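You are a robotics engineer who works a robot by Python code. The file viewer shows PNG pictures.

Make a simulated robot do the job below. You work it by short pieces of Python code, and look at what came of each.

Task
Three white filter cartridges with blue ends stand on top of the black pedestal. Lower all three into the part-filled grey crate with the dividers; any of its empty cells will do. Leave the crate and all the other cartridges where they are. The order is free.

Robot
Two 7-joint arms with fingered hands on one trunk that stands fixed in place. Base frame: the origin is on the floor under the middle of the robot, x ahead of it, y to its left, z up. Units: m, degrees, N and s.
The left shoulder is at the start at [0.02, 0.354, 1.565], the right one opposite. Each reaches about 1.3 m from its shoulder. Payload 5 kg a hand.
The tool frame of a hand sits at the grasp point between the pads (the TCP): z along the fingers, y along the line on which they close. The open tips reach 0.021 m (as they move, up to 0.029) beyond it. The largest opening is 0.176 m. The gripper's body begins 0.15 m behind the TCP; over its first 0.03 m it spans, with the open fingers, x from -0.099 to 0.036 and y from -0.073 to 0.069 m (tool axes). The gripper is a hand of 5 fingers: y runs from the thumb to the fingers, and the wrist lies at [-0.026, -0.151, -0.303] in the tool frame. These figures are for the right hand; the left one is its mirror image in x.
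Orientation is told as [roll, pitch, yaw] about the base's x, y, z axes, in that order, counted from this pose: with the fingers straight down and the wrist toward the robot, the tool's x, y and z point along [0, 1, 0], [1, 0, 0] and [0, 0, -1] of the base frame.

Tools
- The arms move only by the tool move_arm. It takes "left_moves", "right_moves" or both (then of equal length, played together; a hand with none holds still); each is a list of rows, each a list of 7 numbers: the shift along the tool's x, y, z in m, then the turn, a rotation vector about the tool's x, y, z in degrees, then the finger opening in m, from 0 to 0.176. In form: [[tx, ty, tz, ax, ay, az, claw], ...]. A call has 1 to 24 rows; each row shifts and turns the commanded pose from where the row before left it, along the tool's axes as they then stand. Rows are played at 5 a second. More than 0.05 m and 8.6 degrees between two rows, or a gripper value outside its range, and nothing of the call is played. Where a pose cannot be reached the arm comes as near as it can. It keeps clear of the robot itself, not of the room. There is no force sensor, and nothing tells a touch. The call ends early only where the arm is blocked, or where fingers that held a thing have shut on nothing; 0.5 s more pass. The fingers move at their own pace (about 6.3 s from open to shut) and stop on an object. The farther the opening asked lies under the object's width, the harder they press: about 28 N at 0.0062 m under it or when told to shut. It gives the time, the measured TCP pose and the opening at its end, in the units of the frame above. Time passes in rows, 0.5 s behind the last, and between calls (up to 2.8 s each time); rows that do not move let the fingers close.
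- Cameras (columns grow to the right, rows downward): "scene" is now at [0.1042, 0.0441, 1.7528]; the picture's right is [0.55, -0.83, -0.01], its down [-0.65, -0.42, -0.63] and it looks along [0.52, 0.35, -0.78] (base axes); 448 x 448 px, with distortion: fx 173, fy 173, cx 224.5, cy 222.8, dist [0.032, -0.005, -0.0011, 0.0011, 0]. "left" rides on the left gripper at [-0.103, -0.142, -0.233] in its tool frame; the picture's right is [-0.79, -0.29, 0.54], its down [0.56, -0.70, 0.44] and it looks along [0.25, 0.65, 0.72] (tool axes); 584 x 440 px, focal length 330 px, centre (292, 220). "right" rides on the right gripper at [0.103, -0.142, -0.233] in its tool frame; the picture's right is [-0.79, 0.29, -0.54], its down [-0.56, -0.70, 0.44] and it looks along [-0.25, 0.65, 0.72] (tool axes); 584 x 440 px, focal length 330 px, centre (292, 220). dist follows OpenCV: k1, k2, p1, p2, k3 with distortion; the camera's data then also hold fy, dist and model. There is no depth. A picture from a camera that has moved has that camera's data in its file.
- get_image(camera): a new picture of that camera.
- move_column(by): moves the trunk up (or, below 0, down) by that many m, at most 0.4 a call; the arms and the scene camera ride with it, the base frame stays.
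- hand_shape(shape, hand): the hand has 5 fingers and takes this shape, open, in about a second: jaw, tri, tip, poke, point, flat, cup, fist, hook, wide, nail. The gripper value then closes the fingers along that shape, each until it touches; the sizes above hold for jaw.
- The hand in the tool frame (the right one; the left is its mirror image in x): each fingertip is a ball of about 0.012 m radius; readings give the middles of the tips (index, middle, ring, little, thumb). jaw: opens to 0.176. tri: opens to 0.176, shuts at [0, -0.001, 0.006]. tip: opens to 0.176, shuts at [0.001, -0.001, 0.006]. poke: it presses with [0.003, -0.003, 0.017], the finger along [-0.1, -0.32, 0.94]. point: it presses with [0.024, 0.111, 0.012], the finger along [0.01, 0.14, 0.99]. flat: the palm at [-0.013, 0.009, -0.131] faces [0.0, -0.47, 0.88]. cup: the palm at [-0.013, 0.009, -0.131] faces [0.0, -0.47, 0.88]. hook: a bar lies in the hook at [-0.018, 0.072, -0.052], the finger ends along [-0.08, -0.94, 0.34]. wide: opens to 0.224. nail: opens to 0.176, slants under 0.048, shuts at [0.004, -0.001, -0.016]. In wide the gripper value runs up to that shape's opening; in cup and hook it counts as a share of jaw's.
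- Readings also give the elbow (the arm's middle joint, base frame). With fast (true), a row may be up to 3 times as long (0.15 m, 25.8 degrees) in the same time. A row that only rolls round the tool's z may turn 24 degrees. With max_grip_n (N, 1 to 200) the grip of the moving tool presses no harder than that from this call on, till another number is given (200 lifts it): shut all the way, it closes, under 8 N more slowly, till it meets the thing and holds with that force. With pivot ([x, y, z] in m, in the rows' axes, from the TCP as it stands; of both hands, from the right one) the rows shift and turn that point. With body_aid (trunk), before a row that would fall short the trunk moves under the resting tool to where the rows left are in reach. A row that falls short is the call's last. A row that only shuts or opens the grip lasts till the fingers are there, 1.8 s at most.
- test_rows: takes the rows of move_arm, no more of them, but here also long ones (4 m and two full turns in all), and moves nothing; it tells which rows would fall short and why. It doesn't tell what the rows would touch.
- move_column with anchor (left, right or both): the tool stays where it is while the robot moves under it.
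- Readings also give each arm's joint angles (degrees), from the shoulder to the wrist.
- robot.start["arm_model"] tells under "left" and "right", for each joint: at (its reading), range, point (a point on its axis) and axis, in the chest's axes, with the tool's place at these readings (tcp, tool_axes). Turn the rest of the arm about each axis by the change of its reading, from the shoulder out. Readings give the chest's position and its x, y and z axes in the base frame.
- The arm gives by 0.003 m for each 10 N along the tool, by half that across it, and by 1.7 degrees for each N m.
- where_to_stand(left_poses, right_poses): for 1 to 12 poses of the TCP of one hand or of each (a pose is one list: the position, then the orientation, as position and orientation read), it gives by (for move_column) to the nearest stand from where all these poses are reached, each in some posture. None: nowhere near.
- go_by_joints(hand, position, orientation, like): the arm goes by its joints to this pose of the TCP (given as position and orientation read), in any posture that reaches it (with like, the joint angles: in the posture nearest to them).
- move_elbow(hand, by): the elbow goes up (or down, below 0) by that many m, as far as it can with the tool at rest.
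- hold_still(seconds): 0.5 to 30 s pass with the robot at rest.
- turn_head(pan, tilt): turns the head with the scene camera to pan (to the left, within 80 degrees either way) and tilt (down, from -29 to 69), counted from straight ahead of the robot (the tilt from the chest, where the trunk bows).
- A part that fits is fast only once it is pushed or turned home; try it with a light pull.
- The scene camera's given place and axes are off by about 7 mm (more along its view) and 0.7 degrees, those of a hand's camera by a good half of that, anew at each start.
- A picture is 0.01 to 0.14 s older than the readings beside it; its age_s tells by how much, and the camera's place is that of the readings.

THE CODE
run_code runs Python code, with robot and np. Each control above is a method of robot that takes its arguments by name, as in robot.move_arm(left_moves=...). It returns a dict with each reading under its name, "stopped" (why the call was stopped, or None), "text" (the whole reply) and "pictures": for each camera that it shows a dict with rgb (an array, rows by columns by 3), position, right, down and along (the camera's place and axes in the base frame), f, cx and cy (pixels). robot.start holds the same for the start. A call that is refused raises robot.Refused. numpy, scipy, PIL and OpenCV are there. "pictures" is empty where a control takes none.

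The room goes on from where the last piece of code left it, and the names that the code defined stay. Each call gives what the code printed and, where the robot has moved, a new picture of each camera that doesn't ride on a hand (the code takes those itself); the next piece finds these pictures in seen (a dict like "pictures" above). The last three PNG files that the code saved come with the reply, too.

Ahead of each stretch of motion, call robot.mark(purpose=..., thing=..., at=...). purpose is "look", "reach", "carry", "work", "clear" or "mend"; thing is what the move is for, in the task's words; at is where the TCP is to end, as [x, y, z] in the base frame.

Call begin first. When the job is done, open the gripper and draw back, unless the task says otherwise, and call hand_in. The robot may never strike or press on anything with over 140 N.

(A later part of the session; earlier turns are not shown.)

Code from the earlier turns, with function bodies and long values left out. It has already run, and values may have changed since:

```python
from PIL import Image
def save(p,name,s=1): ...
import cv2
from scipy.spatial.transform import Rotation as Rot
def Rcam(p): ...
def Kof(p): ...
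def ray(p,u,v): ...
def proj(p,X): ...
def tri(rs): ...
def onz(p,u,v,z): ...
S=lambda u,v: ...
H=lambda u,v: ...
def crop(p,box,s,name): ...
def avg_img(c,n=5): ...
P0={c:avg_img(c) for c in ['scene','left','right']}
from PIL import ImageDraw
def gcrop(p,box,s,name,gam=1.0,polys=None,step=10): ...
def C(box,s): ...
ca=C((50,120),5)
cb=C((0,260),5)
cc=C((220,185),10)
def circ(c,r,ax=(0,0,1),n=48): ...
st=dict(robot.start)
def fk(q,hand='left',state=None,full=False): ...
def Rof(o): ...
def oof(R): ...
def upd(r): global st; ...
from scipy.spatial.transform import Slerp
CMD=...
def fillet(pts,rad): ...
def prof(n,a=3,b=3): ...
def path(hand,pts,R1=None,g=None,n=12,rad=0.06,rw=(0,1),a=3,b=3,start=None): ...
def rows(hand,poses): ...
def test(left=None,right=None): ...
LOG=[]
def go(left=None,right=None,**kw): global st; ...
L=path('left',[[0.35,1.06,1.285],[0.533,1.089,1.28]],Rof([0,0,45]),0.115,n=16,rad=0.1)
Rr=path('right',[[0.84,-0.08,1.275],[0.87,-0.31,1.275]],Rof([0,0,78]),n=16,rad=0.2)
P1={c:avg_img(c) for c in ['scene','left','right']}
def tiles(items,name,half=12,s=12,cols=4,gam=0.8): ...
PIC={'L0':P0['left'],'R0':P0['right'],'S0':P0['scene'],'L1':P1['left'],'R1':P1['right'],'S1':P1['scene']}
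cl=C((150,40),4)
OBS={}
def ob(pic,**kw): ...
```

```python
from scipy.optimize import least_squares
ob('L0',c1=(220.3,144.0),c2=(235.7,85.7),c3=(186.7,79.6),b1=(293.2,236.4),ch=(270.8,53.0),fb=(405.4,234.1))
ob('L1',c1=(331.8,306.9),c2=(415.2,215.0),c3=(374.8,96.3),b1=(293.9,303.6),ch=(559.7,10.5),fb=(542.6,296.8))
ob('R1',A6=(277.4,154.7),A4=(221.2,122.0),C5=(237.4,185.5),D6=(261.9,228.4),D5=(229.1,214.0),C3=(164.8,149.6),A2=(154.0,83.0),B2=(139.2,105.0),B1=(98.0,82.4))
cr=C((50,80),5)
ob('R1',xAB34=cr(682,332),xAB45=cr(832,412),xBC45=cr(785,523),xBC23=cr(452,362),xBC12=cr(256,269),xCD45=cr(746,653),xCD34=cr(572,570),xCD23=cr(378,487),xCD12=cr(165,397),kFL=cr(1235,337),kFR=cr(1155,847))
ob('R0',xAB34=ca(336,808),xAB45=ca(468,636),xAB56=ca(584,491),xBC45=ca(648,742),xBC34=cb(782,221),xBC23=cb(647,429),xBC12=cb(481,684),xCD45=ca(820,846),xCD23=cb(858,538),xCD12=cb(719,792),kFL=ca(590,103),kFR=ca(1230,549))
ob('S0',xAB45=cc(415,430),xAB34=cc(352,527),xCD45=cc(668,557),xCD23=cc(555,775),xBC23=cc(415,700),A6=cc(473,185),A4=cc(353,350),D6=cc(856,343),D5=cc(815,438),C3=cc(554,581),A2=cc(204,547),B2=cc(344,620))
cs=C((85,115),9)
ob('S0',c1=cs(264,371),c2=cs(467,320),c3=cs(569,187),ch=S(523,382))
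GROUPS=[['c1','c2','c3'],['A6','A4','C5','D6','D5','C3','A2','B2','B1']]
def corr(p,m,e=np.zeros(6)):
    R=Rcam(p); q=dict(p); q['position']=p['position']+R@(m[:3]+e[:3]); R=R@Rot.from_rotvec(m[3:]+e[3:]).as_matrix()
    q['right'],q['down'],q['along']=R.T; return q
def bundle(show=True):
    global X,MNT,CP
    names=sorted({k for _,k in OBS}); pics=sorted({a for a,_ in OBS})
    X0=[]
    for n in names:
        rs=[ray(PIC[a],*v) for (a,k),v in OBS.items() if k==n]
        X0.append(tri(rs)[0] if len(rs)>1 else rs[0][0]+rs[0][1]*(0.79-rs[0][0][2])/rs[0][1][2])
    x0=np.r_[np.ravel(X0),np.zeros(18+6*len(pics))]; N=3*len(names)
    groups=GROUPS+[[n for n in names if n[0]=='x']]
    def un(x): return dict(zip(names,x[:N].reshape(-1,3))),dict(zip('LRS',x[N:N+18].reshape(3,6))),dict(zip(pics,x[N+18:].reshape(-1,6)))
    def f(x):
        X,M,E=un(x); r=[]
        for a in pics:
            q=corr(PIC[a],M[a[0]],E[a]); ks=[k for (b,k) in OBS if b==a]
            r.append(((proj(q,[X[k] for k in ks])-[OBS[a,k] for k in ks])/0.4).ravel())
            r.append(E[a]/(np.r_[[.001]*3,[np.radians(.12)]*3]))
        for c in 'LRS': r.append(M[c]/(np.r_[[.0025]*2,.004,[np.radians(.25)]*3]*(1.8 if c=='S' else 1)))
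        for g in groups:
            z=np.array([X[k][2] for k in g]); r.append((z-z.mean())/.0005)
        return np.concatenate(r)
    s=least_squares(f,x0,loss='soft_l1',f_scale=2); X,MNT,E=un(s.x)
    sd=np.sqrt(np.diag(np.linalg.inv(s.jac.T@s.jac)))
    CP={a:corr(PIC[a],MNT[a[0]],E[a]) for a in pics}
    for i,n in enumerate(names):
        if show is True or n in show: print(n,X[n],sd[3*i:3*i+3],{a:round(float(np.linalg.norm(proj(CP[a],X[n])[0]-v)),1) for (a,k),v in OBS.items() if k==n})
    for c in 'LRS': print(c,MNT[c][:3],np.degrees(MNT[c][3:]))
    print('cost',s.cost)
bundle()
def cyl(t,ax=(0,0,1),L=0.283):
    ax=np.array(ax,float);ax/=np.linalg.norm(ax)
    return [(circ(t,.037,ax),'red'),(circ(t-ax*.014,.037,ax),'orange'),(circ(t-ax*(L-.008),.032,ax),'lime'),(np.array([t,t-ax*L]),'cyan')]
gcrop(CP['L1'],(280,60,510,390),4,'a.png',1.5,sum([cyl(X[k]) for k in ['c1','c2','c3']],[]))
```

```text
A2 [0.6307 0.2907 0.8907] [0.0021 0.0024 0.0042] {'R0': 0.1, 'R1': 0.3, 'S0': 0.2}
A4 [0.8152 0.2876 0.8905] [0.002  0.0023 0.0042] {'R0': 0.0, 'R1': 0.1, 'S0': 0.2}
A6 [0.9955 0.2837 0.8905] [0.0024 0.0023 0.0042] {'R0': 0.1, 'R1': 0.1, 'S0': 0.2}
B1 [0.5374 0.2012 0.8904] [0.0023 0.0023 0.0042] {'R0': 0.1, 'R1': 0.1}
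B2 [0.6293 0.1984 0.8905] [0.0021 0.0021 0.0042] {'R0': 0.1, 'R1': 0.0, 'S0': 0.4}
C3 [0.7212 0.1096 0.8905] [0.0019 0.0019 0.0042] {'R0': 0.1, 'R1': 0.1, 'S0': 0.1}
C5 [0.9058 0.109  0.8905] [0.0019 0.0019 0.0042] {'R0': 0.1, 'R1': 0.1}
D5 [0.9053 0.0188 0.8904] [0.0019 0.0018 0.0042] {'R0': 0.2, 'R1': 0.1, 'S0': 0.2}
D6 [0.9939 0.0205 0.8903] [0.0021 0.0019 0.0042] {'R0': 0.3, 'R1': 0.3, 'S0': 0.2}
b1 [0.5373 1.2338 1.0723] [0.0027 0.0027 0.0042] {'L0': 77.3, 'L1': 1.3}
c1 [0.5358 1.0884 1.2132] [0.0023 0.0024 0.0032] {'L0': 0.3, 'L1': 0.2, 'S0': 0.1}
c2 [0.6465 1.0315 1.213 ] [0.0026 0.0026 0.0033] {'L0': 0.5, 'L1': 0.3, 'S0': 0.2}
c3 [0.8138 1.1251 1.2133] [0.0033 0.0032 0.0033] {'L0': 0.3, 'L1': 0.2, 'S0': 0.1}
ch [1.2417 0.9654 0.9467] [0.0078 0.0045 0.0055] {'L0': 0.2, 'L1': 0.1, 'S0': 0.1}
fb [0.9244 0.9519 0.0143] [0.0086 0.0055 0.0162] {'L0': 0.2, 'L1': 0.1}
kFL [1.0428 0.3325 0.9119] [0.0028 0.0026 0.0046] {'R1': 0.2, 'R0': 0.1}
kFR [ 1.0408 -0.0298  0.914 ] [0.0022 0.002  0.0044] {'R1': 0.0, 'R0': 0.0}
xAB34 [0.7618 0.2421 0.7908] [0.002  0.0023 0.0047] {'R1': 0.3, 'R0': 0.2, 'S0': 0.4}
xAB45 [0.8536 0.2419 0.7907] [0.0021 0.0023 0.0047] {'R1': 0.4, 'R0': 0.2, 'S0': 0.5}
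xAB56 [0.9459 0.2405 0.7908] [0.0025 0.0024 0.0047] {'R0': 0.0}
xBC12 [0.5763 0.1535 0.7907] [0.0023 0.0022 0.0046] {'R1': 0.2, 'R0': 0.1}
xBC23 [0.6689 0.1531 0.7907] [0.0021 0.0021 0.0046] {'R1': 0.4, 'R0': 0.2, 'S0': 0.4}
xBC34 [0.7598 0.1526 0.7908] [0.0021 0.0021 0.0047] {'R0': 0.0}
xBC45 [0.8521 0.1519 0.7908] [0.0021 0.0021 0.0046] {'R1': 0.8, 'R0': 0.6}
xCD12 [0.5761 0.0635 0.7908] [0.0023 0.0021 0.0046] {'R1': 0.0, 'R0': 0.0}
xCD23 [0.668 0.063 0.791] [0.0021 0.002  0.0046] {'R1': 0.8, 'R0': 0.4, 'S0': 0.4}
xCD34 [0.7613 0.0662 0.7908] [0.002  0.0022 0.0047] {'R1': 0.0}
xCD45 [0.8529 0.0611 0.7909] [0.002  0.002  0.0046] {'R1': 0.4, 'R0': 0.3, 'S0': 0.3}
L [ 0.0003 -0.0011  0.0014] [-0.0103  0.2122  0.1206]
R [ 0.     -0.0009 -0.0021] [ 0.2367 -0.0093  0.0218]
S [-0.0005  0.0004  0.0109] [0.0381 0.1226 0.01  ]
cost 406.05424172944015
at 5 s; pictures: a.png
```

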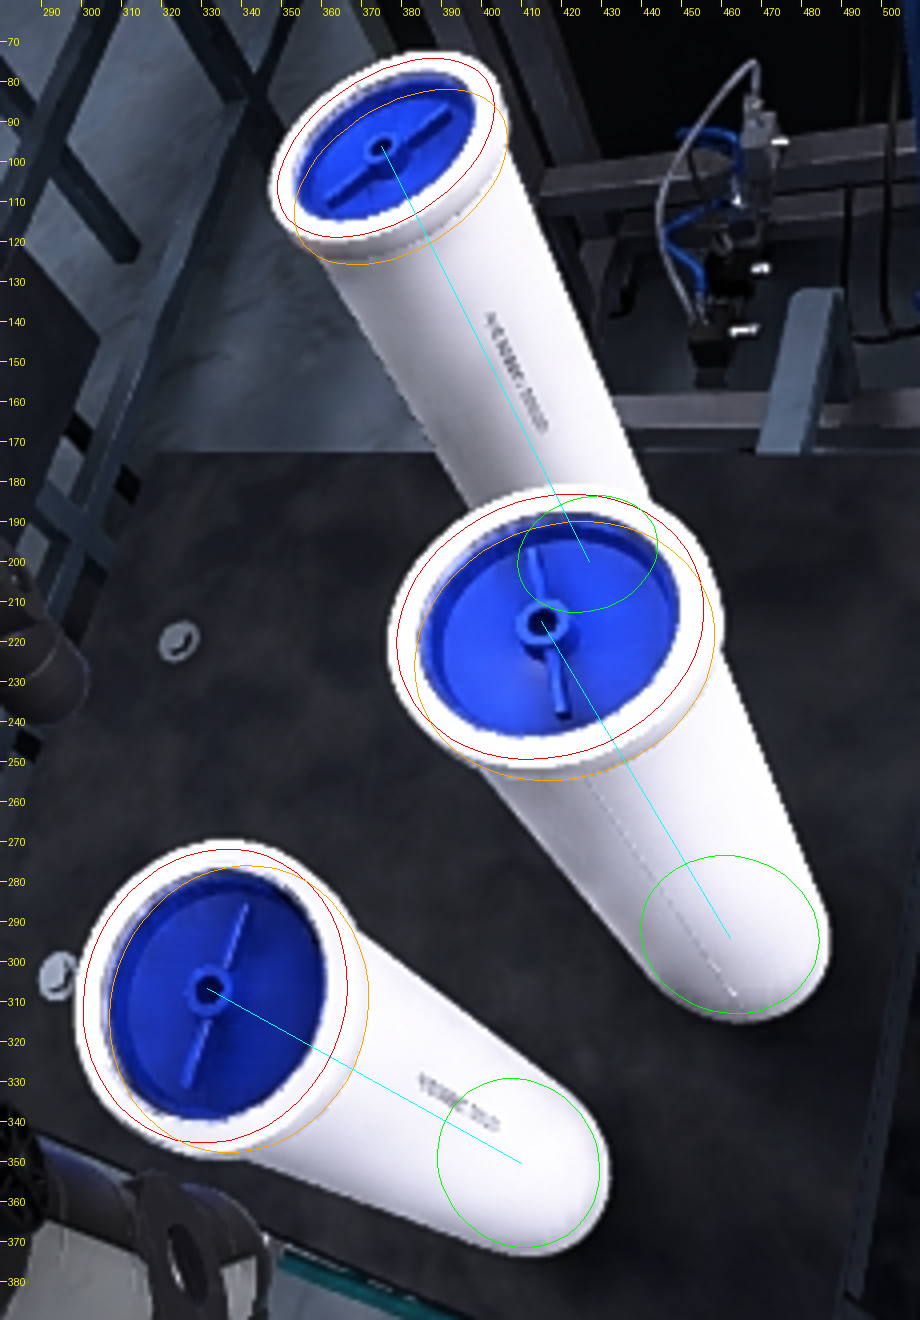

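```python
for a in ['L0','L1']: OBS.pop((a,'b1'),None)
for n in sorted({k for _,k in OBS}):
    rs=[ray(PIC[a],*v) for (a,k),v in OBS.items() if k==n and a[0]!='S']
    if len(rs)>1: print(n,tri(rs),tri([ray(CP[a],*v) for (a,k),v in OBS.items() if k==n and a[0]!='S']))
bundle(['c1','c2','c3'])
def cyl(t,ax=(0,0,1),L=0.285):
    ax=np.array(ax,float);ax/=np.linalg.norm(ax)
    return [(circ(t,.039,ax),'red'),(circ(t-ax*.1,.0345,ax),'orange'),(circ(t-ax*(L-.008),.034,ax),'lime'),(np.array([t,t-ax*L]),'cyan')]
gcrop(CP['R1'],(50,40,310,260),5,'a.png',1,sum([cyl(X[k]) for k in GROUPS[1]],[]))
gcrop(CP['R0'],(0,120,310,440),4,'b.png',.8,sum([cyl(X[k]) for k in GROUPS[1]],[]))
```

```text
A2 (array([0.6319, 0.2894, 0.8852]), [0.002, 0.002]) (array([0.6305, 0.2904, 0.8918]), [0.0001, 0.0001])
A4 (array([0.8172, 0.2859, 0.8843]), [0.0016, 0.0016]) (array([0.8151, 0.2876, 0.8908]), [0.0001, 0.0001])
A6 (array([0.9977, 0.2811, 0.8847]), [0.0012, 0.0012]) (array([0.9952, 0.2834, 0.8909]), [0.0003, 0.0003])
B1 (array([0.5381, 0.1999, 0.8843]), [0.0022, 0.0022]) (array([0.5374, 0.2013, 0.89  ]), [0.0001, 0.0001])
B2 (array([0.6304, 0.1967, 0.8847]), [0.0021, 0.0021]) (array([0.6293, 0.1985, 0.8905]), [0.0, 0.0])
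C3 (array([0.7223, 0.1072, 0.8856]), [0.0018, 0.0018]) (array([0.7211, 0.1096, 0.8906]), [0.0002, 0.0002])
C5 (array([0.9073, 0.1061, 0.8854]), [0.0019, 0.0019]) (array([0.9059, 0.109 , 0.8903]), [0.0001, 0.0001])
D5 (array([0.9066, 0.0159, 0.8855]), [0.0021, 0.0021]) (array([0.9055, 0.019 , 0.8897]), [0.0002, 0.0002])
D6 (array([0.9956, 0.0175, 0.8846]), [0.0015, 0.0015]) (array([0.9945, 0.0208, 0.8889]), [0.0003, 0.0003])
c1 (array([0.5343, 1.0906, 1.2141]), [0.0014, 0.0014]) (array([0.5358, 1.0885, 1.2133]), [0.0003, 0.0003])
c2 (array([0.646 , 1.0342, 1.2133]), [0.0019, 0.0019]) (array([0.6469, 1.0319, 1.2124]), [0.0005, 0.0005])
c3 (array([0.814 , 1.1283, 1.2144]), [0.0013, 0.0013]) (array([0.8129, 1.1245, 1.2141]), [0.0002, 0.0002])
ch (array([1.2363, 0.9699, 0.9523]), [0.0026, 0.0026]) (array([1.2408, 0.9656, 0.9474]), [0.0004, 0.0004])
fb (array([0.9202, 0.9572, 0.0287]), [0.0004, 0.0004]) (array([0.9244, 0.9521, 0.0142]), [0.0005, 0.0005])
kFL (array([1.0455, 0.3303, 0.9055]), [0.001, 0.001]) (array([1.0427, 0.3324, 0.9119]), [0.0004, 0.0004])
kFR (array([ 1.0417, -0.0332,  0.9102]), [0.0017, 0.0017]) (array([ 1.0408, -0.0298,  0.914 ]), [0.0001, 0.0001])
xAB34 (array([0.7634, 0.24  , 0.7848]), [0.0026, 0.0026]) (array([0.7618, 0.2419, 0.7914]), [0.0005, 0.0005])
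xAB45 (array([0.856 , 0.2399, 0.7822]), [0.0019, 0.0019]) (array([0.8541, 0.2421, 0.7888]), [0.0001, 0.0001])
xBC12 (array([0.5769, 0.1517, 0.784 ]), [0.0024, 0.0024]) (array([0.5763, 0.1536, 0.7898]), [0.0001, 0.0001])
xBC23 (array([0.6702, 0.151 , 0.7842]), [0.0028, 0.0028]) (array([0.6692, 0.1532, 0.7899]), [0.0005, 0.0005])
xBC45 (array([0.853 , 0.149 , 0.7854]), [0.0003, 0.0003]) (array([0.8515, 0.1517, 0.7911]), [0.0017, 0.0017])
xCD12 (array([0.5765, 0.0613, 0.7857]), [0.0026, 0.0026]) (array([0.5761, 0.0635, 0.7906]), [0.0, 0.0])
xCD23 (array([0.6687, 0.0604, 0.7884]), [0.0033, 0.0033]) (array([0.668 , 0.0629, 0.7934]), [0.0009, 0.0009])
xCD45 (array([0.8538, 0.0579, 0.7874]), [0.0029, 0.0029]) (array([0.8527, 0.0609, 0.7924]), [0.0007, 0.0007])
c1 [0.5358 1.0894 1.213 ] [0.0023 0.0024 0.0032] {'L0': 0.1, 'L1': 0.1, 'S0': 0.1}
c2 [0.6466 1.0324 1.2127] [0.0026 0.0026 0.0033] {'L0': 0.4, 'L1': 0.2, 'S0': 0.2}
c3 [0.8145 1.1261 1.213 ] [0.0033 0.0032 0.0033] {'L0': 0.3, 'L1': 0.2, 'S0': 0.1}
L [ 0.0001 -0.001   0.0017] [0.0053 0.1718 0.1315]
R [-0.     -0.0009 -0.0022] [ 0.2366 -0.011   0.021 ]
S [-0.0004  0.0004  0.0106] [0.0374 0.1124 0.0092]
cost 17.931558530294964
at 5 s; pictures: a.png, b.png
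```

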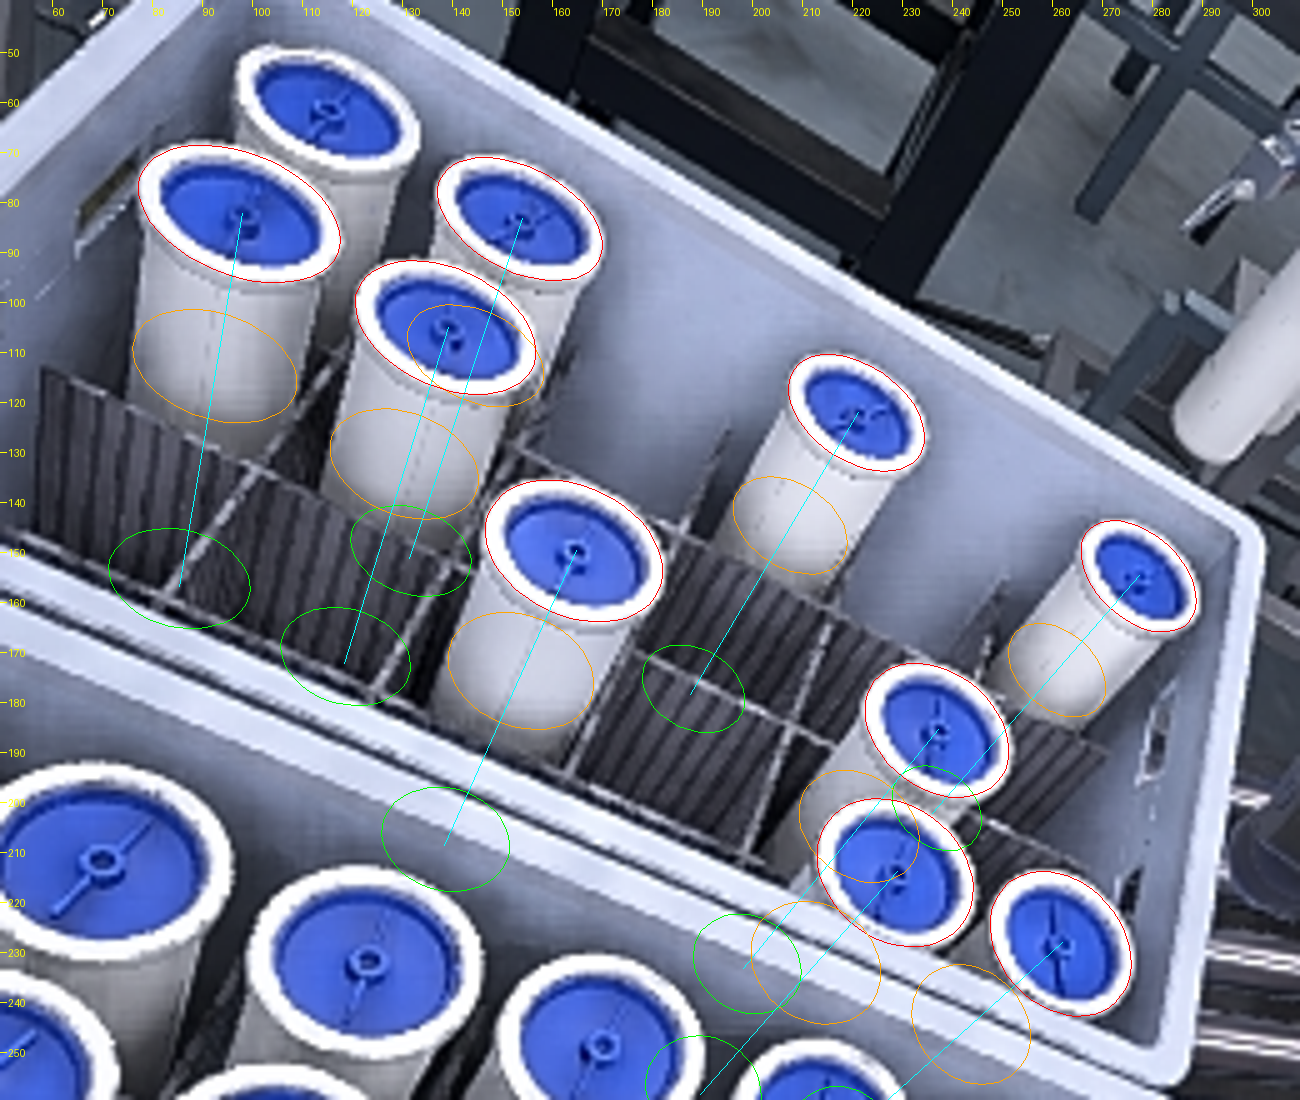

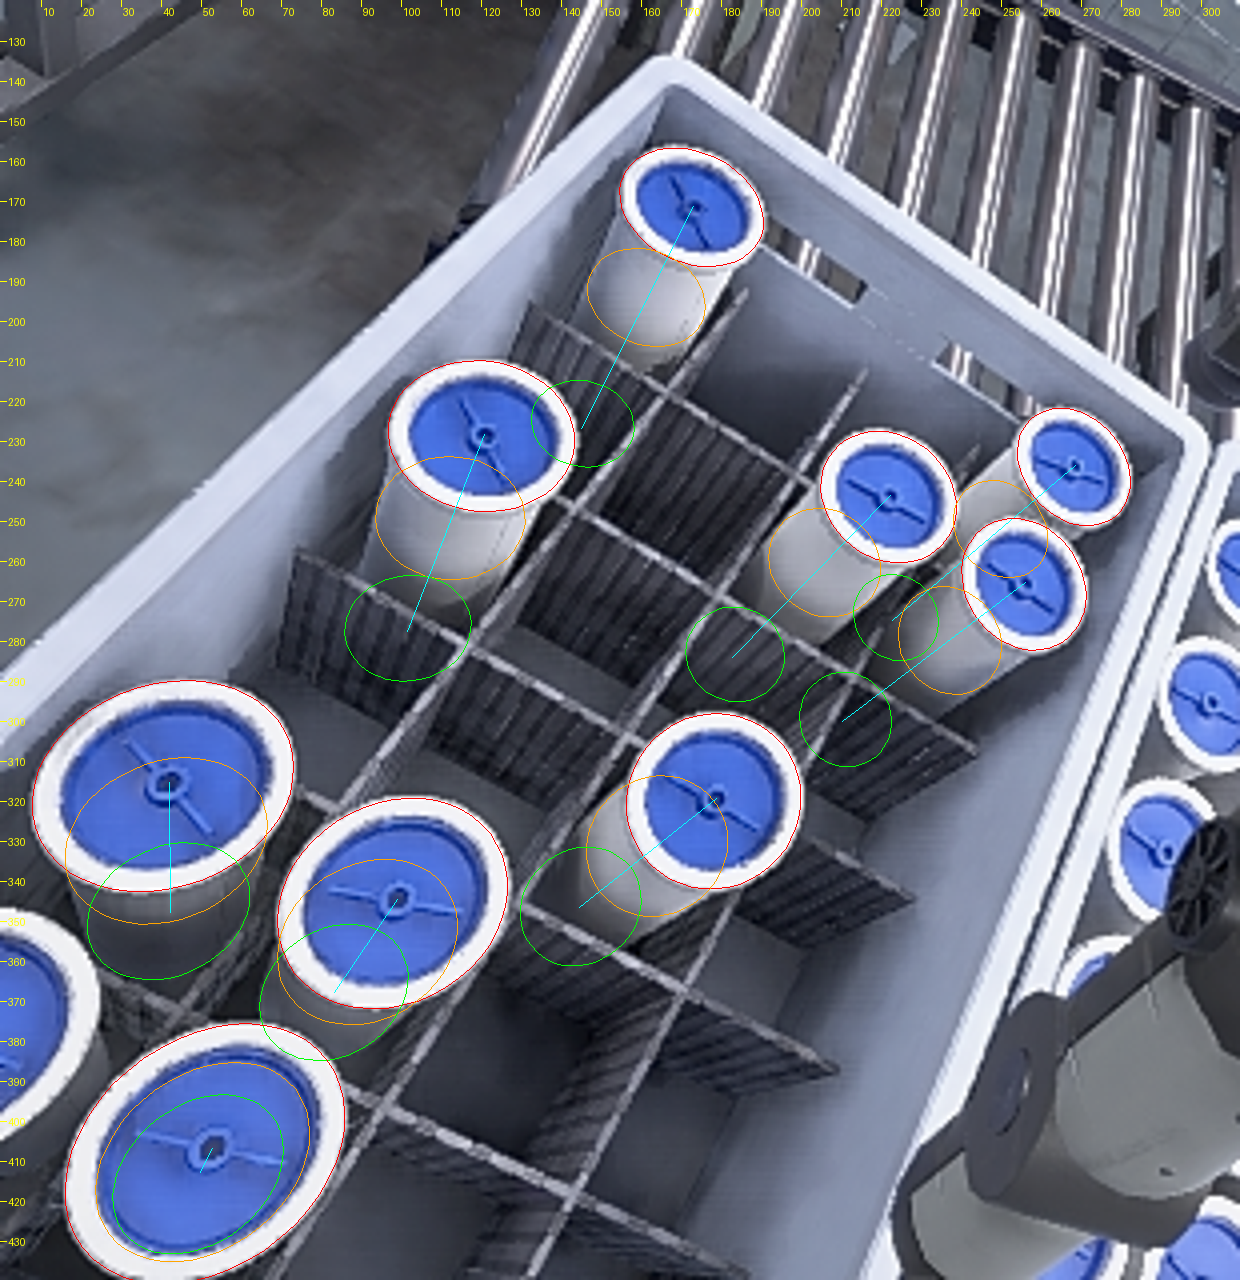

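```python
def tipsW(s=None):
    s=s or st; return np.array(s['left_position'])+np.array(s['left_fingertips'])@Rof(s['left_orientation']).T
def tippl(p): return [(circ(t,.012,t-p['position']),'red') for t in tipsW()[[0,1,4]]]
gcrop(CP['L1'],(190,130,400,430),4,'a.png',.6,tippl(CP['L1']))
XR={1:.531,2:.623,3:.715,4:.807,5:.8995,6:.992};YC={'A':.287,'B':.197,'C':.107,'D':.017}
for c in ['B5','B4','B3','C4','D3','D2','C2','A3']:
    p=[XR[int(c[1])],YC[c[0]]]
    print(c,[(yaw,robot.where_to_stand(left_poses=[p+[z,0,0,yaw] for z in (.865,1.25)])['by']) for yaw in [-90,-45,-15,0,20,45]],'| lean',[(yaw,robot.where_to_stand(left_poses=[p+[z,0,-11,yaw] for z in (.865,1.25)])['by']) for yaw in [-90,-45,-15,0,45]])
```

```text
B5 [(-90, None), (-45, -0.2), (-15, -0.2), (0, -0.2), (20, -0.2), (45, -0.2)] | lean [(-90, None), (-45, -0.2), (-15, -0.1), (0, -0.1), (45, -0.2)]
B4 [(-90, -0.2), (-45, -0.1), (-15, 0.0), (0, 0.0), (20, 0.0), (45, -0.1)] | lean [(-90, -0.3), (-45, -0.1), (-15, 0.0), (0, 0.0), (45, -0.1)]
B3 [(-90, -0.1), (-45, 0.0), (-15, 0.0), (0, 0.0), (20, 0.0), (45, 0.0)] | lean [(-90, -0.2), (-45, 0.0), (-15, 0.0), (0, 0.0), (45, 0.0)]
C4 [(-90, -0.2), (-45, -0.1), (-15, 0.0), (0, 0.0), (20, -0.1), (45, -0.2)] | lean [(-90, -0.3), (-45, -0.1), (-15, 0.0), (0, 0.0), (45, -0.2)]
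D3 [(-90, -0.2), (-45, 0.0), (-15, 0.0), (0, 0.0), (20, 0.0), (45, -0.1)] | lean [(-90, -0.2), (-45, 0.0), (-15, 0.0), (0, 0.0), (45, -0.1)]
D2 [(-90, 0.0), (-45, 0.0), (-15, 0.0), (0, 0.0), (20, 0.0), (45, 0.0)] | lean [(-90, 0.0), (-45, 0.0), (-15, 0.0), (0, 0.0), (45, 0.0)]
C2 [(-90, 0.0), (-45, 0.0), (-15, 0.0), (0, 0.0), (20, 0.0), (45, 0.0)] | lean [(-90, 0.0), (-45, 0.0), (-15, 0.0), (0, 0.0), (45, 0.0)]
A3 [(-90, -0.2), (-45, 0.0), (-15, 0.0), (0, 0.0), (20, 0.0), (45, 0.0)] | lean [(-90, -0.2), (-45, 0.0), (-15, 0.0), (0, 0.0), (45, 0.0)]
at 5 s; pictures: scene, a.png
```

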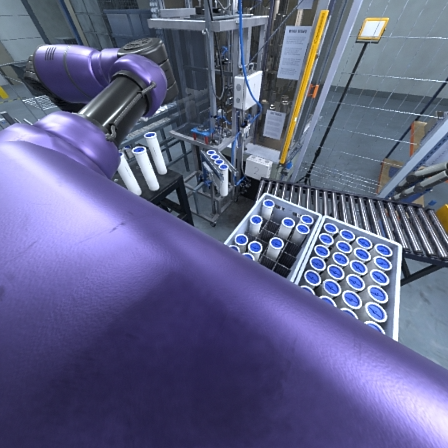

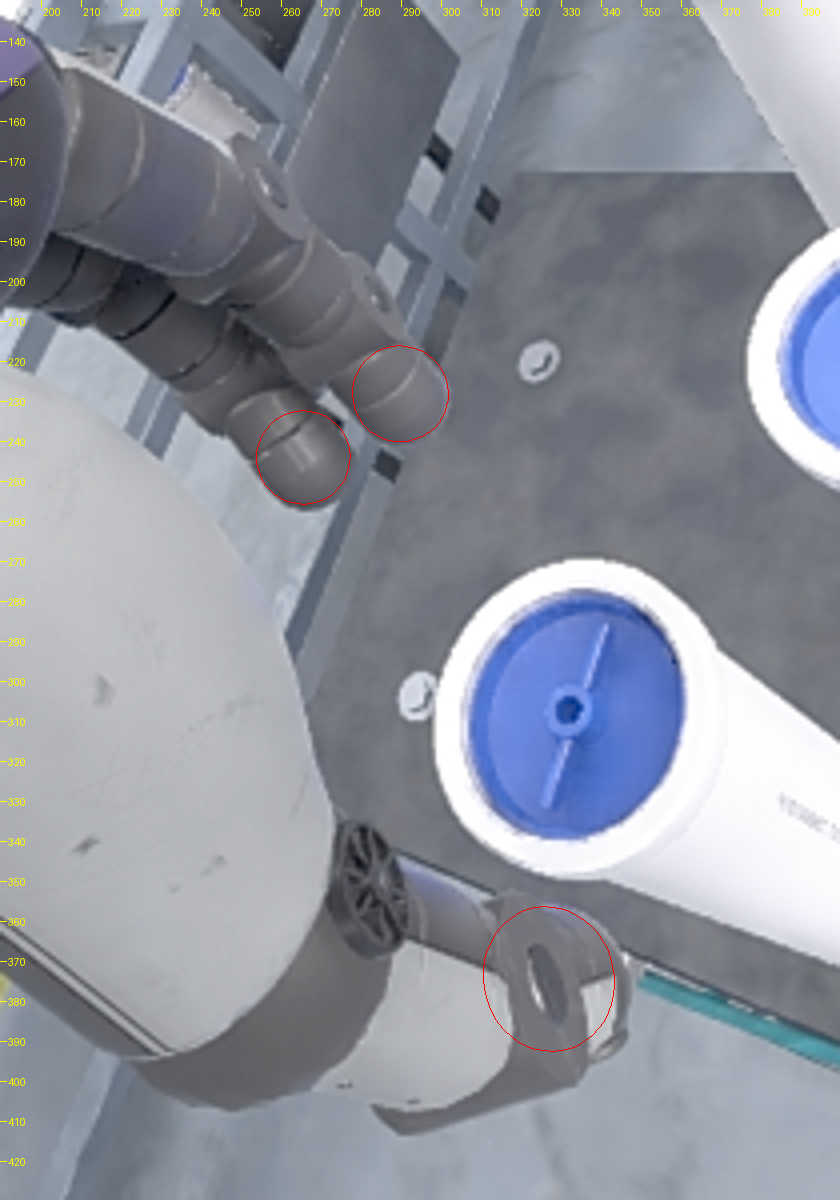

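```python
def cell(c): return np.array([XR[int(c[1])],YC[c[0]]])
for c,o in [('C4',[0,0,-55]),('C4',[0,-11,-55]),('B5',[0,0,0]),('B5',[0,-12,-5]),('B4',[0,0,0]),('B4',[0,0,-42]),('D3',[0,0,5]),('B3',[0,0,45])]:
    print('==',c,o)
    test([[np.array([.536,1.089,1.19]),Rof([0,0,45]),.115],[np.array([.536,1.089,1.25]),Rof([0,0,45]),.115],[np.array([.55,.85,1.25]),Rof([0,0,35]),.115],[np.r_[cell(c),1.25],Rof(o),.115],[np.r_[cell(c),.95],Rof(o),.115],[np.r_[cell(c),.868],Rof(o),.115]])
```

```text
== C4 [0, 0, -55]
left 6 rows; max step 0.7862 90.0
left hand would fall short: row 4, 5, 6 (row 4: the arm would meet the robot's body; short by 0.356 m and 40.0 degrees; another posture of the arm reaches the last pose; with body_aid the robot looks for a place from which the rows are in reach)
left fingertips at the last pose, as now bent (base frame): [[0.832, 0.042, 0.863], [0.858, 0.059, 0.863], [0.834, 0.142, 0.967], [0.848, 0.154, 0.978], [0.764, 0.165, 0.865]]
== C4 [0, -11, -55]
left 6 rows; max step 0.7862 90.53
left hand would fall short: row 4, 5, 6 (row 4: the arm would meet the robot's body; short by 0.321 m and 37.0 degrees; another posture of the arm reaches the last pose; with body_aid the robot looks for a place from which the rows are in reach)
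left fingertips at the last pose, as now bent (base frame): [[0.832, 0.042, 0.876], [0.858, 0.058, 0.876], [0.824, 0.157, 0.963], [0.837, 0.171, 0.973], [0.766, 0.163, 0.851]]
== B5 [0, 0, 0]
left 6 rows; max step 0.7406 35.0
left hand would fall short: row 4, 5, 6 (row 4: the arm would meet the robot's body; short by 0.086 m and 4.0 degrees; another posture of the arm reaches the last pose; with body_aid the robot looks for a place from which the rows are in reach)
left fingertips at the last pose, as now bent (base frame): [[0.966, 0.182, 0.863], [0.967, 0.213, 0.863], [0.885, 0.241, 0.967], [0.883, 0.26, 0.978], [0.826, 0.197, 0.865]]
== B5 [0, -12, -5]
left 6 rows; max step 0.7406 41.69
left hand would fall short: row 4, 5, 6 (row 4: the arm would meet the robot's body; short by 0.181 m and 10.0 degrees; another posture of the arm reaches the last pose; with body_aid the robot looks for a place from which the rows are in reach)
left fingertips at the last pose, as now bent (base frame): [[0.965, 0.176, 0.878], [0.969, 0.206, 0.878], [0.869, 0.243, 0.962], [0.867, 0.263, 0.973], [0.829, 0.203, 0.85]]
== B4 [0, 0, 0]
left 6 rows; max step 0.7018 35.0
left hand would fall short: row 4, 5, 6 (row 4: the arm would meet the robot's body; short by 0.063 m and 3.0 degrees; another posture of the arm reaches the last pose; with body_aid the robot looks for a place from which the rows are in reach)
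left fingertips at the last pose, as now bent (base frame): [[0.874, 0.182, 0.863], [0.875, 0.213, 0.863], [0.793, 0.241, 0.967], [0.791, 0.26, 0.978], [0.734, 0.197, 0.865]]
== B4 [0, 0, -42]
left 6 rows; max step 0.7018 77.0
left hand would fall short: row 4, 5, 6 (row 4: the arm would meet the robot's body; short by 0.267 m and 30.0 degrees; another posture of the arm reaches the last pose; with body_aid the robot looks for a place from which the rows are in reach)
left fingertips at the last pose, as now bent (base frame): [[0.846, 0.139, 0.863], [0.868, 0.162, 0.863], [0.825, 0.238, 0.967], [0.837, 0.253, 0.978], [0.752, 0.244, 0.865]]
== D3 [0, 0, 5]
left 6 rows; max step 0.8492 30.0
left hand would fall short: row 4, 5, 6 (row 4: the arm would meet the robot's body; short by 0.303 m and 11.0 degrees; another posture of the arm reaches the last pose; with body_aid the robot looks for a place from which the rows are in reach)
left fingertips at the last pose, as now bent (base frame): [[0.783, 0.008, 0.863], [0.781, 0.039, 0.863], [0.697, 0.06, 0.967], [0.693, 0.079, 0.978], [0.642, 0.011, 0.864]]
== B3 [0, 0, 45]
left 6 rows; max step 0.6735 10.0
left hand would fall short: row 4, 5, 6 (row 4: the arm would meet the robot's body; short by 0.308 m and 4.0 degrees; another posture of the arm reaches the last pose; with body_aid the robot looks for a place from which the rows are in reach)
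left fingertips at the last pose, as now bent (base frame): [[0.772, 0.235, 0.863], [0.751, 0.258, 0.863], [0.673, 0.22, 0.966], [0.658, 0.232, 0.977], [0.663, 0.147, 0.864]]
at 5 s; pictures: scene
```

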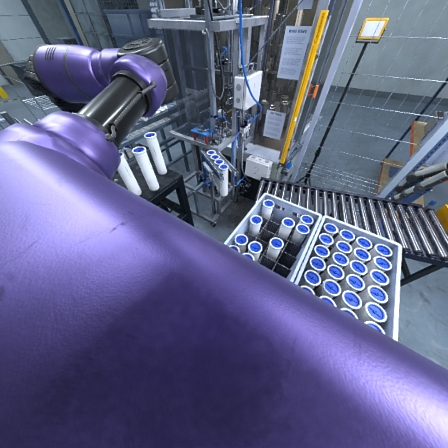

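```python
for s in [robot.start,st]:
    p,R=fk(s['left_joint angles'],state=s); print(R.T@(np.array(s['left_position'])-p),Rot.from_matrix(R.T@Rof(s['left_orientation'])).as_rotvec(degrees=True))
p,R=fk(st['left_joint angles']); OFFp=R.T@(np.array(st['left_position'])-p); OFFR=R.T@Rof(st['left_orientation'])
def FK(q,dz=0):
    p,R,pts=fk(q,full=True); return p+R@OFFp+[0,0,dz],R@OFFR,np.array(pts)+[0,0,dz]
def swiv(pts):
    s,e,w=pts[1],pts[3],pts[5]; a=(w-s)/np.linalg.norm(w-s); dn=np.array([0,0,-1.]);dn-=a*(a@dn);dn/=np.linalg.norm(dn); lf_=np.cross(a,dn)
    return np.degrees(np.arctan2((e-s)@lf_,(e-s)@dn))
def ik(p,R,sw,q0,dz=0):
    def f(q):
        a,B,pts=FK(q,dz); return np.r_[(a-p)*100,Rot.from_matrix(R.T@B).as_rotvec()*30,((swiv(pts)-sw+180)%360-180)*.1]
    s=least_squares(f,q0); return s.x,s.cost
q=np.array(st['left_joint angles']); print(swiv(FK(q)[2]))
QS={}
for sw in range(-100,101,20):
    q,c=ik(CMD['left'][0],CMD['left'][1],sw,q); QS[sw]=q; print(sw,q.round(0),round(c,3),FK(q)[2][3])
for sw in [20,40,60,80]:
    q=QS[sw];print('sw',sw)
    for n,p,o in [('c2',[.647,1.032,1.19],[0,0,45]),('c3',[.8145,1.126,1.19],[0,-11,47]),('mid',[.75,.6,1.25],[0,0,20]),('B4up',[.807,.197,1.25],[0,0,0]),('B4',[.807,.197,.868],[0,0,0]),('B5',[.9,.197,.868],[0,0,0]),('D3',[.715,.017,.868],[0,0,5]),('D3up',[.715,.017,1.25],[0,0,5]),('C4',[.807,.107,.868],[0,0,-55])]:
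        q,c=ik(np.array(p),Rof(o),sw,q);print('  ',n,q.round(0),round(c,3),FK(q)[2][3])
```

```text
[0.0002 0.0172 0.004 ] [0.9211 0.0258 0.0414]
[-0.0117  0.0128  0.0069] [ 0.5441  0.6747 -0.0542]
-100.8088647718465
-100 [ 99.  19.  94.  88. 117.  68. 111.] 0.0 [0.4758 0.5493 1.6293]
-80 [ 84.  19.  83.  88. 129.  80. 119.] 0.0 [0.4774 0.5523 1.5235]
-60 [ 71.  22.  73.  88. 142.  91. 129.] 0.0 [0.4474 0.5728 1.4241]
-40 [ 57.  27.  64.  88. 157.  98. 141.] 0.0 [0.3894 0.6085 1.3431]
-20 [ 44.  34.  55.  88. 173. 102. 155.] 0.0 [0.3104 0.655  1.2902]
0 [ 31.  42.  49.  88. 190. 101. 170.] 0.0 [0.2199 0.7067 1.2718]
20 [ 17.  51.  44.  88. 206.  97. 184.] 0.0 [0.1288 0.7575 1.2902]
40 [  0.  61.  42.  88. 221.  89. 196.] 0.0 [0.0481 0.801  1.3431]
60 [-23.  70.  49.  88. 234.  78. 205.] 0.0 [-0.0124  0.8322  1.4242]
80 [-66.  77.  75.  88. 245.  66. 213.] 0.0 [-0.0455  0.8472  1.5236]
100 [-124.   76.  117.   88.  257.   52.  218.] 0.0 [-0.0471  0.8443  1.6294]
sw 20
   c2 [ 23.  44.  32.  84. 199.  89. 189.] 0.0 [0.1824 0.7114 1.2548]
   c3 [ 44.  46.  14.  53. 193.  61. 191.] 0.0 [0.2819 0.7159 1.34  ]
   mid [ 31.  29.   7. 111. 198. 107. 197.] 0.0 [0.276 0.596 1.209]
   B4up [ 42.   8. -21. 107. 191. 108. 204.] 0.0 [0.3782 0.4132 1.2193]
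   B4 [ 20.  10. -25.  88. 182.  68. 207.] 0.0 [0.2214 0.4225 1.1109]
   B5 [ 30.   7. -25.  72. 184.  62. 204.] 0.0 [0.2994 0.3953 1.1506]
   D3 [ 20.   4. -44.  92. 169.  78. 230.] 0.0 [0.2181 0.3625 1.1042]
   D3up [ 41.  -4. -36. 110. 176. 117. 219.] 0.0 [0.3702 0.2946 1.2109]
   C4 [ 31.   8. -23.  70. 221.  67. 140.] 0.0 [0.3046 0.4039 1.1552]
sw 40
   c2 [ 14.  55.  23.  84. 212.  83. 202.] 0.0 [0.1169 0.7703 1.3054]
   c3 [ 42.  54.  -3.  53. 205.  58. 201.] 0.0 [0.245  0.7563 1.3713]
   mid [ 31.  44.  -5. 111. 213. 100. 213.] 0.0 [0.2339 0.7003 1.2739]
   B4up [ 50.  22. -36. 107. 206. 103. 221.] 0.0 [0.3985 0.5204 1.2823]
   B4 [ 28.  21. -42.  88. 190.  67. 222.] 0.0 [0.2656 0.5083 1.1563]
   B5 [ 37.  16. -42.  72. 193.  61. 218.] 0.0 [0.3318 0.4669 1.1891]
   D3 [ 31.  13. -60.  92. 180.  80. 245.] 0.0 [0.2921 0.4298 1.1507]
   D3up [ 52.   8. -48. 110. 196. 116. 238.] 0.0 [0.4275 0.3907 1.2754]
   C4 [ 37.  17. -41.  70. 233.  59. 149.] 0.0 [0.3331 0.475  1.1929]
sw 60
   c2 [  5.  67.  16.  84. 225.  74. 213.] 0.0 [0.0704 0.8166 1.3829]
   c3 [ 46.  63. -25.  53. 218.  54. 211.] 0.0 [0.2196 0.7884 1.4193]
   mid [ 36.  60. -22. 111. 224.  89. 226.] 0.0 [0.2031 0.7779 1.3734]
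   B4up [ 62.  33. -54. 107. 219.  94. 235.] 0.0 [0.4141 0.6    1.3789]
   B4 [ 39.  29. -62.  88. 197.  63. 238.] 0.0 [0.3201 0.568  1.2259]
   B5 [ 46.  23. -62.  72. 202.  57. 231.] 0.0 [0.3719 0.5174 1.2481]
   D3 [ 45.  17. -78.  92. 190.  79. 260.] 0.0 [0.3672 0.468  1.222 ]
   D3up [ 65.  16. -64. 110. 213. 109. 254.] 0.0 [0.4704 0.4618 1.3744]
   C4 [ 46.  24. -61.  70. 245.  48. 157.] 0.0 [0.3701 0.5259 1.2507]
sw 80
   c2 [ -5.  80.  10.  84. 236.  64. 222.] 0.0 [0.0487 0.845  1.478 ]
   c3 [ 60.  69. -55.  53. 230.  47. 220.] 0.0 [0.2087 0.8083 1.4782]
   mid [ 61.  72. -57. 111. 233.  76. 237.] 0.0 [0.1874 0.8194 1.4954]
   B4up [ 80.  39. -77. 107. 230.  82. 246.] 0.0 [0.423  0.6422 1.4973]
   B4 [ 54.  33. -85.  88. 203.  58. 253.] 0.0 [0.3783 0.5944 1.3113]
   B5 [ 58.  26. -84.  72. 210.  51. 245.] 0.0 [0.4151 0.5408 1.3205]
   D3 [ 59.  18. -97.  92. 200.  75. 275.] 0.0 [0.4343 0.4723 1.3095]
   D3up [ 81.  21. -81. 110. 226.  98. 268.] 0.0 [0.4939 0.4993 1.4958]
   C4 [ 58.  27. -82.  70. 257.  37. 163.] 0.0 [0.4109 0.5506 1.3215]
at 5 s; pictures: none, as the robot has not moved
```

```python
def camtool(p,pos,o):
    R=Rof(o); return R.T@(p['position']-np.array(pos)),R.T@Rcam(p)
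CT={'right':camtool(PIC['R1'],st['right_position'],st['right_orientation']),'left':camtool(PIC['L1'],st['left_position'],st['left_orientation'])}
def vcam(h,pos,R):
    Rc=R@CT[h][1]; return dict(position=np.array(pos)+R@CT[h][0],right=Rc[:,0],down=Rc[:,1],along=Rc[:,2],f=329.7,cx=292,cy=220)
free=np.array([(0,0),(584,0),(584,180),(420,125),(385,135),(295,205),(335,250),(305,325),(222,410),(222,440),(0,440)],np.float32)
pts=np.array([[-.1,.8,1.5],[-.1,.8,1.0],[.2,.6,1.0],[.2,.8,1.55],[.6,0,.88],[.6,.25,.8],[.95,.25,.8],[.87,.06,.8],[.85,.2,1.2],[.715,.02,1.2],[.81,1.13,1.22]])
res=[]
for yaw in range(78,135,6):
  for pit in range(-30,11,5):
    for rol in range(-25,26,5):
        R=Rof([rol,pit,yaw]); uv=proj(vcam('right',[.85,-.31,1.275],R),pts)
        m=min(cv2.pointPolygonTest(free,(float(u),float(v)),True) for u,v in uv)
        res.append((round(m),round(np.degrees(Rot.from_matrix(CMD['right'][1].T@R).magnitude())),rol,pit,yaw))
print(sorted(res,reverse=True)[:8]); print(sorted([r for r in res if r[0]>10],key=lambda r:r[1])[:8])
def flip(q): return np.r_[q[:4],q[4]-180,-q[5],q[6]-180]
q0=np.array(st['left_joint angles'])
for sw in [0,20,40,60]:
    q1=flip(QS[sw]); print(sw,q1.round(0))
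    for t in np.linspace(0,1,6):
        p,R,pt=FK(q0+(q1-q0)*t); print('   ',p,oof(R).round(0),pt[3])
```

```text
[(-1, 60, -25, -30, 132), (-2, 40, 25, -30, 84), (-4, 39, 25, -30, 78), (-6, 56, -25, -30, 126), (-7, 39, 20, -30, 90), (-10, 39, 25, -25, 90), (-11, 40, 15, -30, 96), (-12, 41, 10, -30, 102)]
[]
0 [  31.   42.   49.   88.   10. -101.  -10.]
    [0.5317 1.0893 1.2816] [ 0.  0. 45.] [0.4748 0.5499 1.6345]
    [0.179  1.2801 1.3943] [70. 19. 54.] [0.4619 0.5859 1.5317]
    [0.1438 1.309  1.7511] [152.  26.  86.] [0.4248 0.6197 1.4392]
    [0.4516 1.2265 1.8733] [-136.   -4.  105.] [0.3681 0.6512 1.3629]
    [0.6708 1.1448 1.6009] [-63. -28.  77.] [0.2977 0.6802 1.3064]
    [0.533  1.089  1.2802] [-0. -0. 45.] [0.2199 0.7067 1.2718]
20 [ 17.  51.  44.  88.  26. -97.   4.]
    [0.5317 1.0893 1.2816] [ 0.  0. 45.] [0.4748 0.5499 1.6345]
    [0.156  1.2896 1.3934] [69. 15. 56.] [0.4522 0.6    1.5118]
    [0.105  1.3082 1.7668] [147.  20.  83.] [0.3948 0.6462 1.4089]
    [0.4227 1.2072 1.9068] [-141.   -6.   99.] [0.3133 0.6879 1.3353]
    [0.6669 1.1196 1.6267] [-66. -27.  73.] [0.2202 0.725  1.2958]
    [0.533  1.089  1.2802] [-0. -0. 45.] [0.1288 0.7575 1.2902]
40 [  0.  61.  42.  88.  41. -89.  16.]
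    [0.5317 1.0893 1.2816] [ 0.  0. 45.] [0.4748 0.5499 1.6345]
    [0.1295 1.2954 1.3826] [68. 13. 58.] [0.44   0.6147 1.4891]
    [0.0587 1.3102 1.7698] [144.  16.  82.] [0.357  0.673  1.3783]
    [0.3846 1.1994 1.931 ] [-144.   -7.   95.] [0.2476 0.7239 1.3169]
    [0.6555 1.1048 1.649 ] [-69. -25.  71.] [0.137  0.7667 1.308 ]
    [0.5331 1.089  1.2802] [-0. -0. 45.] [0.0481 0.801  1.3431]
60 [-23.  70.  49.  88.  54. -78.  25.]
    [0.5317 1.0893 1.2816] [ 0.  0. 45.] [0.4748 0.5499 1.6345]
    [0.0955 1.295  1.3509] [67. 14. 60.] [0.4238 0.6288 1.4572]
    [-0.0042  1.3158  1.748 ] [142.  15.  84.] [0.3047 0.6981 1.3397]
    [0.3267 1.2106 1.9381] [-146.   -7.   94.] [0.1627 0.756  1.3039]
    [0.6285 1.1099 1.6666] [-71. -24.  71.] [0.0458 0.801  1.3428]
    [0.5331 1.0889 1.2802] [-0. -0. 45.] [-0.0124  0.8322  1.4242]
at 5 s; pictures: none, as the robot has not moved
```

```python
from scipy.optimize import minimize
HP=np.array([[-.015,.07,.007],[.016,.07,.007],[0,-.07,.005],[-.103,-.142,-.233],[.09,0,-.12],[0,.09,-.06],[0,-.09,-.06]])
def seg(qa,qb,n=13):
    F=[FK(qa+(qb-qa)*t) for t in np.linspace(0,1,n)]
    p=np.array([f[0] for f in F]); d=p[-1]-p[0]; t=np.clip((p-p[0])@d/(d@d),0,1)
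    dev=np.linalg.norm(p-p[0]-t[:,None]*d,axis=1).max()
    hp=np.array([f[0]+HP@f[1].T for f in F])
    return p,dev,hp,np.array([f[2][3] for f in F]),F
best={}
for sw in [40,60]:
    q1,_=ik(np.array([.536,1.089,1.28]),Rof([0,0,45]),sw,flip(QS[sw]))
    def cost(qm):
        c=0
        for a,b in((q0,qm),(qm,q1)):
            p,dev,hp,el,_=seg(a,b,9)
            c+=np.linalg.norm(np.diff(p,axis=0),axis=1).sum()+.5*np.linalg.norm(np.diff(el,axis=0),axis=1).sum()+20*max(0,dev-.14)+50*max(0,1.272-hp[...,2].min())+np.linalg.norm(b-a)/250+10*max(0,1.33-el[:,2].min())+10*max(0,hp[...,0].max()-.95)+10*max(0,hp[...,1].max()-1.35)
        return c
    qm=(q0+q1)/2; qm[3]=60; qm[5]=0
    s=minimize(cost,qm,method='Powell',options=dict(maxfev=900,xtol=.3)); best[sw]=(s.x,q1)
    print(sw,s.fun,s.x.round(0),q1.round(0))
    for a,b in((q0,s.x),(s.x,q1)):
        p,dev,hp,el,F=seg(a,b,7); print(' dev',dev)
        for i in range(7): print('   ',p[i],oof(F[i][1]).round(0),'minz',hp[i,:,2].min().round(3),'el',el[i],'wr',F[i][2][5])
for o,pos in [([25,-30,84],[.92,-.29,1.33]),([15,-30,96],[.88,-.28,1.33]),([10,-30,100],[.86,-.28,1.33]),([0,-28,105],[.84,-.28,1.33])]:
    R=Rof(o); print(o,'wrist',np.array(pos)+R@[-.026,-.151,-.303]); print(proj(vcam('right',pos,R),pts).round(0).tolist())
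print(CMD['right'][0]+CMD['right'][1]@[-.026,-.151,-.303])
```

```text
40 3.151240839325524 [88. 10. 76. 57. 72.  9. 70.] [  1.  61.  42.  87.  41. -89.  16.]
 dev 0.1299126843560485
    [0.5317 1.0893 1.2816] [ 0.  0. 45.] minz 1.275 el [0.4748 0.5499 1.6345] wr [0.3847 1.0011 1.5892]
    [0.5159 1.142  1.2983] [20.  3. 38.] minz 1.283 el [0.4813 0.5382 1.6225] wr [0.4385 0.9984 1.6103]
    [0.5145 1.1948 1.3428] [40.  8. 33.] minz 1.318 el [0.4874 0.5263 1.6101] wr [0.4947 0.9882 1.6273]
    [0.5364 1.2391 1.4118] [60. 15. 28.] minz 1.378 el [0.4928 0.5142 1.5973] wr [0.5524 0.9707 1.6392]
    [0.5875 1.2647 1.4974] [80. 22. 26.] minz 1.457 el [0.4975 0.5019 1.5843] wr [0.6103 0.946  1.6455]
    [0.6689 1.2619 1.5882] [102.  29.  27.] minz 1.524 el [0.5016 0.4894 1.5709] wr [0.6674 0.9145 1.6455]
    [0.7762 1.223  1.6707] [127.  34.  30.] minz 1.566 el [0.5051 0.4767 1.5573] wr [0.7224 0.8765 1.639 ]
 dev 0.1252331961809123
    [0.7762 1.223  1.6707] [127.  34.  30.] minz 1.566 el [0.5051 0.4767 1.5573] wr [0.7224 0.8765 1.639 ]
    [0.6848 1.2826 1.6913] [170.  34.  60.] minz 1.564 el [0.4666 0.5457 1.4454] wr [0.617  0.9729 1.538 ]
    [0.665  1.2685 1.7082] [-150.   20.   80.] minz 1.568 el [0.3961 0.6102 1.3567] wr [0.5044 1.0373 1.4966]
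    [0.6917 1.2146 1.6649] [-114.    2.   84.] minz 1.533 el [0.3051 0.6691 1.3007] wr [0.4137 1.0694 1.5048]
    [0.7055 1.1549 1.5489] [-77. -12.  75.] minz 1.489 el [0.2078 0.7212 1.2818] wr [0.3636 1.0712 1.5404]
    [0.6561 1.1115 1.3993] [-37. -13.  58.] minz 1.379 el [0.1187 0.7655 1.2984] wr [0.3586 1.0466 1.5762]
    [0.536 1.089 1.28 ] [ 0. -0. 45.] minz 1.273 el [0.0505 0.8012 1.3437] wr [0.3888 1.0008 1.5875]
60 3.4332838016537277 [93.  5. 82. 74. 71. -4. 77.] [-22.  71.  48.  87.  54. -78.  25.]
 dev 0.13090556719009666
    [0.5317 1.0893 1.2816] [ 0.  0. 45.] minz 1.275 el [0.4748 0.5499 1.6345] wr [0.3847 1.0011 1.5892]
    [0.5008 1.1395 1.2958] [19.  2. 42.] minz 1.282 el [0.4833 0.5312 1.6287] wr [0.4259 0.9893 1.6054]
    [0.4801 1.1889 1.3413] [39.  4. 39.] minz 1.321 el [0.491  0.5121 1.6225] wr [0.4676 0.9739 1.6199]
    [0.4788 1.2301 1.4155] [58.  7. 37.] minz 1.39 el [0.4979 0.4928 1.616 ] wr [0.5094 0.9547 1.6327]
    [0.5034 1.2546 1.5112] [78. 11. 35.] minz 1.482 el [0.5039 0.4732 1.6092] wr [0.5511 0.9318 1.6436]
    [0.5562 1.2539 1.6183] [99. 14. 34.] minz 1.519 el [0.509  0.4534 1.6021] wr [0.5922 0.9053 1.6526]
    [0.6347 1.2214 1.7242] [120.  16.  33.] minz 1.567 el [0.5132 0.4333 1.5948] wr [0.6324 0.8753 1.6595]
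 dev 0.12827681735644123
    [0.6347 1.2214 1.7242] [120.  16.  33.] minz 1.567 el [0.5132 0.4333 1.5948] wr [0.6324 0.8753 1.6595]
    [0.5366 1.2786 1.7117] [158.  24.  57.] minz 1.537 el [0.4739 0.5247 1.4412] wr [0.5228 0.9751 1.5336]
    [0.5167 1.2722 1.7277] [-161.   18.   77.] minz 1.591 el [0.3774 0.6097 1.3253] wr [0.3999 1.0416 1.4886]
    [0.5641 1.2267 1.7007] [-122.    2.   85.] minz 1.561 el [0.2497 0.6852 1.2684] wr [0.3099 1.0745 1.5104]
    [0.619  1.1687 1.5952] [-82. -12.  78.] minz 1.524 el [0.1238 0.7488 1.276 ] wr [0.2809 1.0758 1.5625]
    [0.6176 1.1195 1.4343] [-39. -14.  60.] minz 1.414 el [0.0305 0.7984 1.3364] wr [0.3152 1.0494 1.6004]
    [0.536 1.089 1.28 ] [ 0. -0. 45.] minz 1.273 el [-0.0098  0.8325  1.4246] wr [0.3888 1.0008 1.5875]
[25, -30, 84] wrist [ 1.0433 -0.567   1.4828]
[[63.0, 23.0], [57.0, 153.0], [96.0, 184.0], [143.0, 33.0], [97.0, 353.0], [149.0, 314.0], [264.0, 347.0], [220.0, 392.0], [262.0, 220.0], [178.0, 231.0], [284.0, 155.0]]
[15, -30, 96] wrist [ 1.0116 -0.5414  1.5021]
[[137.0, 8.0], [107.0, 128.0], [138.0, 164.0], [209.0, 28.0], [112.0, 330.0], [164.0, 300.0], [270.0, 356.0], [220.0, 393.0], [294.0, 230.0], [213.0, 227.0], [322.0, 166.0]]
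[10, -30, 100] wrist [ 0.9853 -0.5399  1.509 ]
[[159.0, 1.0], [119.0, 118.0], [148.0, 156.0], [229.0, 27.0], [112.0, 322.0], [165.0, 295.0], [266.0, 359.0], [215.0, 394.0], [302.0, 236.0], [223.0, 228.0], [329.0, 173.0]]
[0, -28, 105] wrist [ 0.9364 -0.5395  1.5266]
[[187.0, -30.0], [127.0, 83.0], [153.0, 129.0], [255.0, 9.0], [100.0, 296.0], [154.0, 273.0], [246.0, 350.0], [193.0, 379.0], [302.0, 236.0], [229.0, 219.0], [331.0, 172.0]]
[ 0.864  -0.4631  1.578 ]
at 5 s; pictures: none, as the robot has not moved
```

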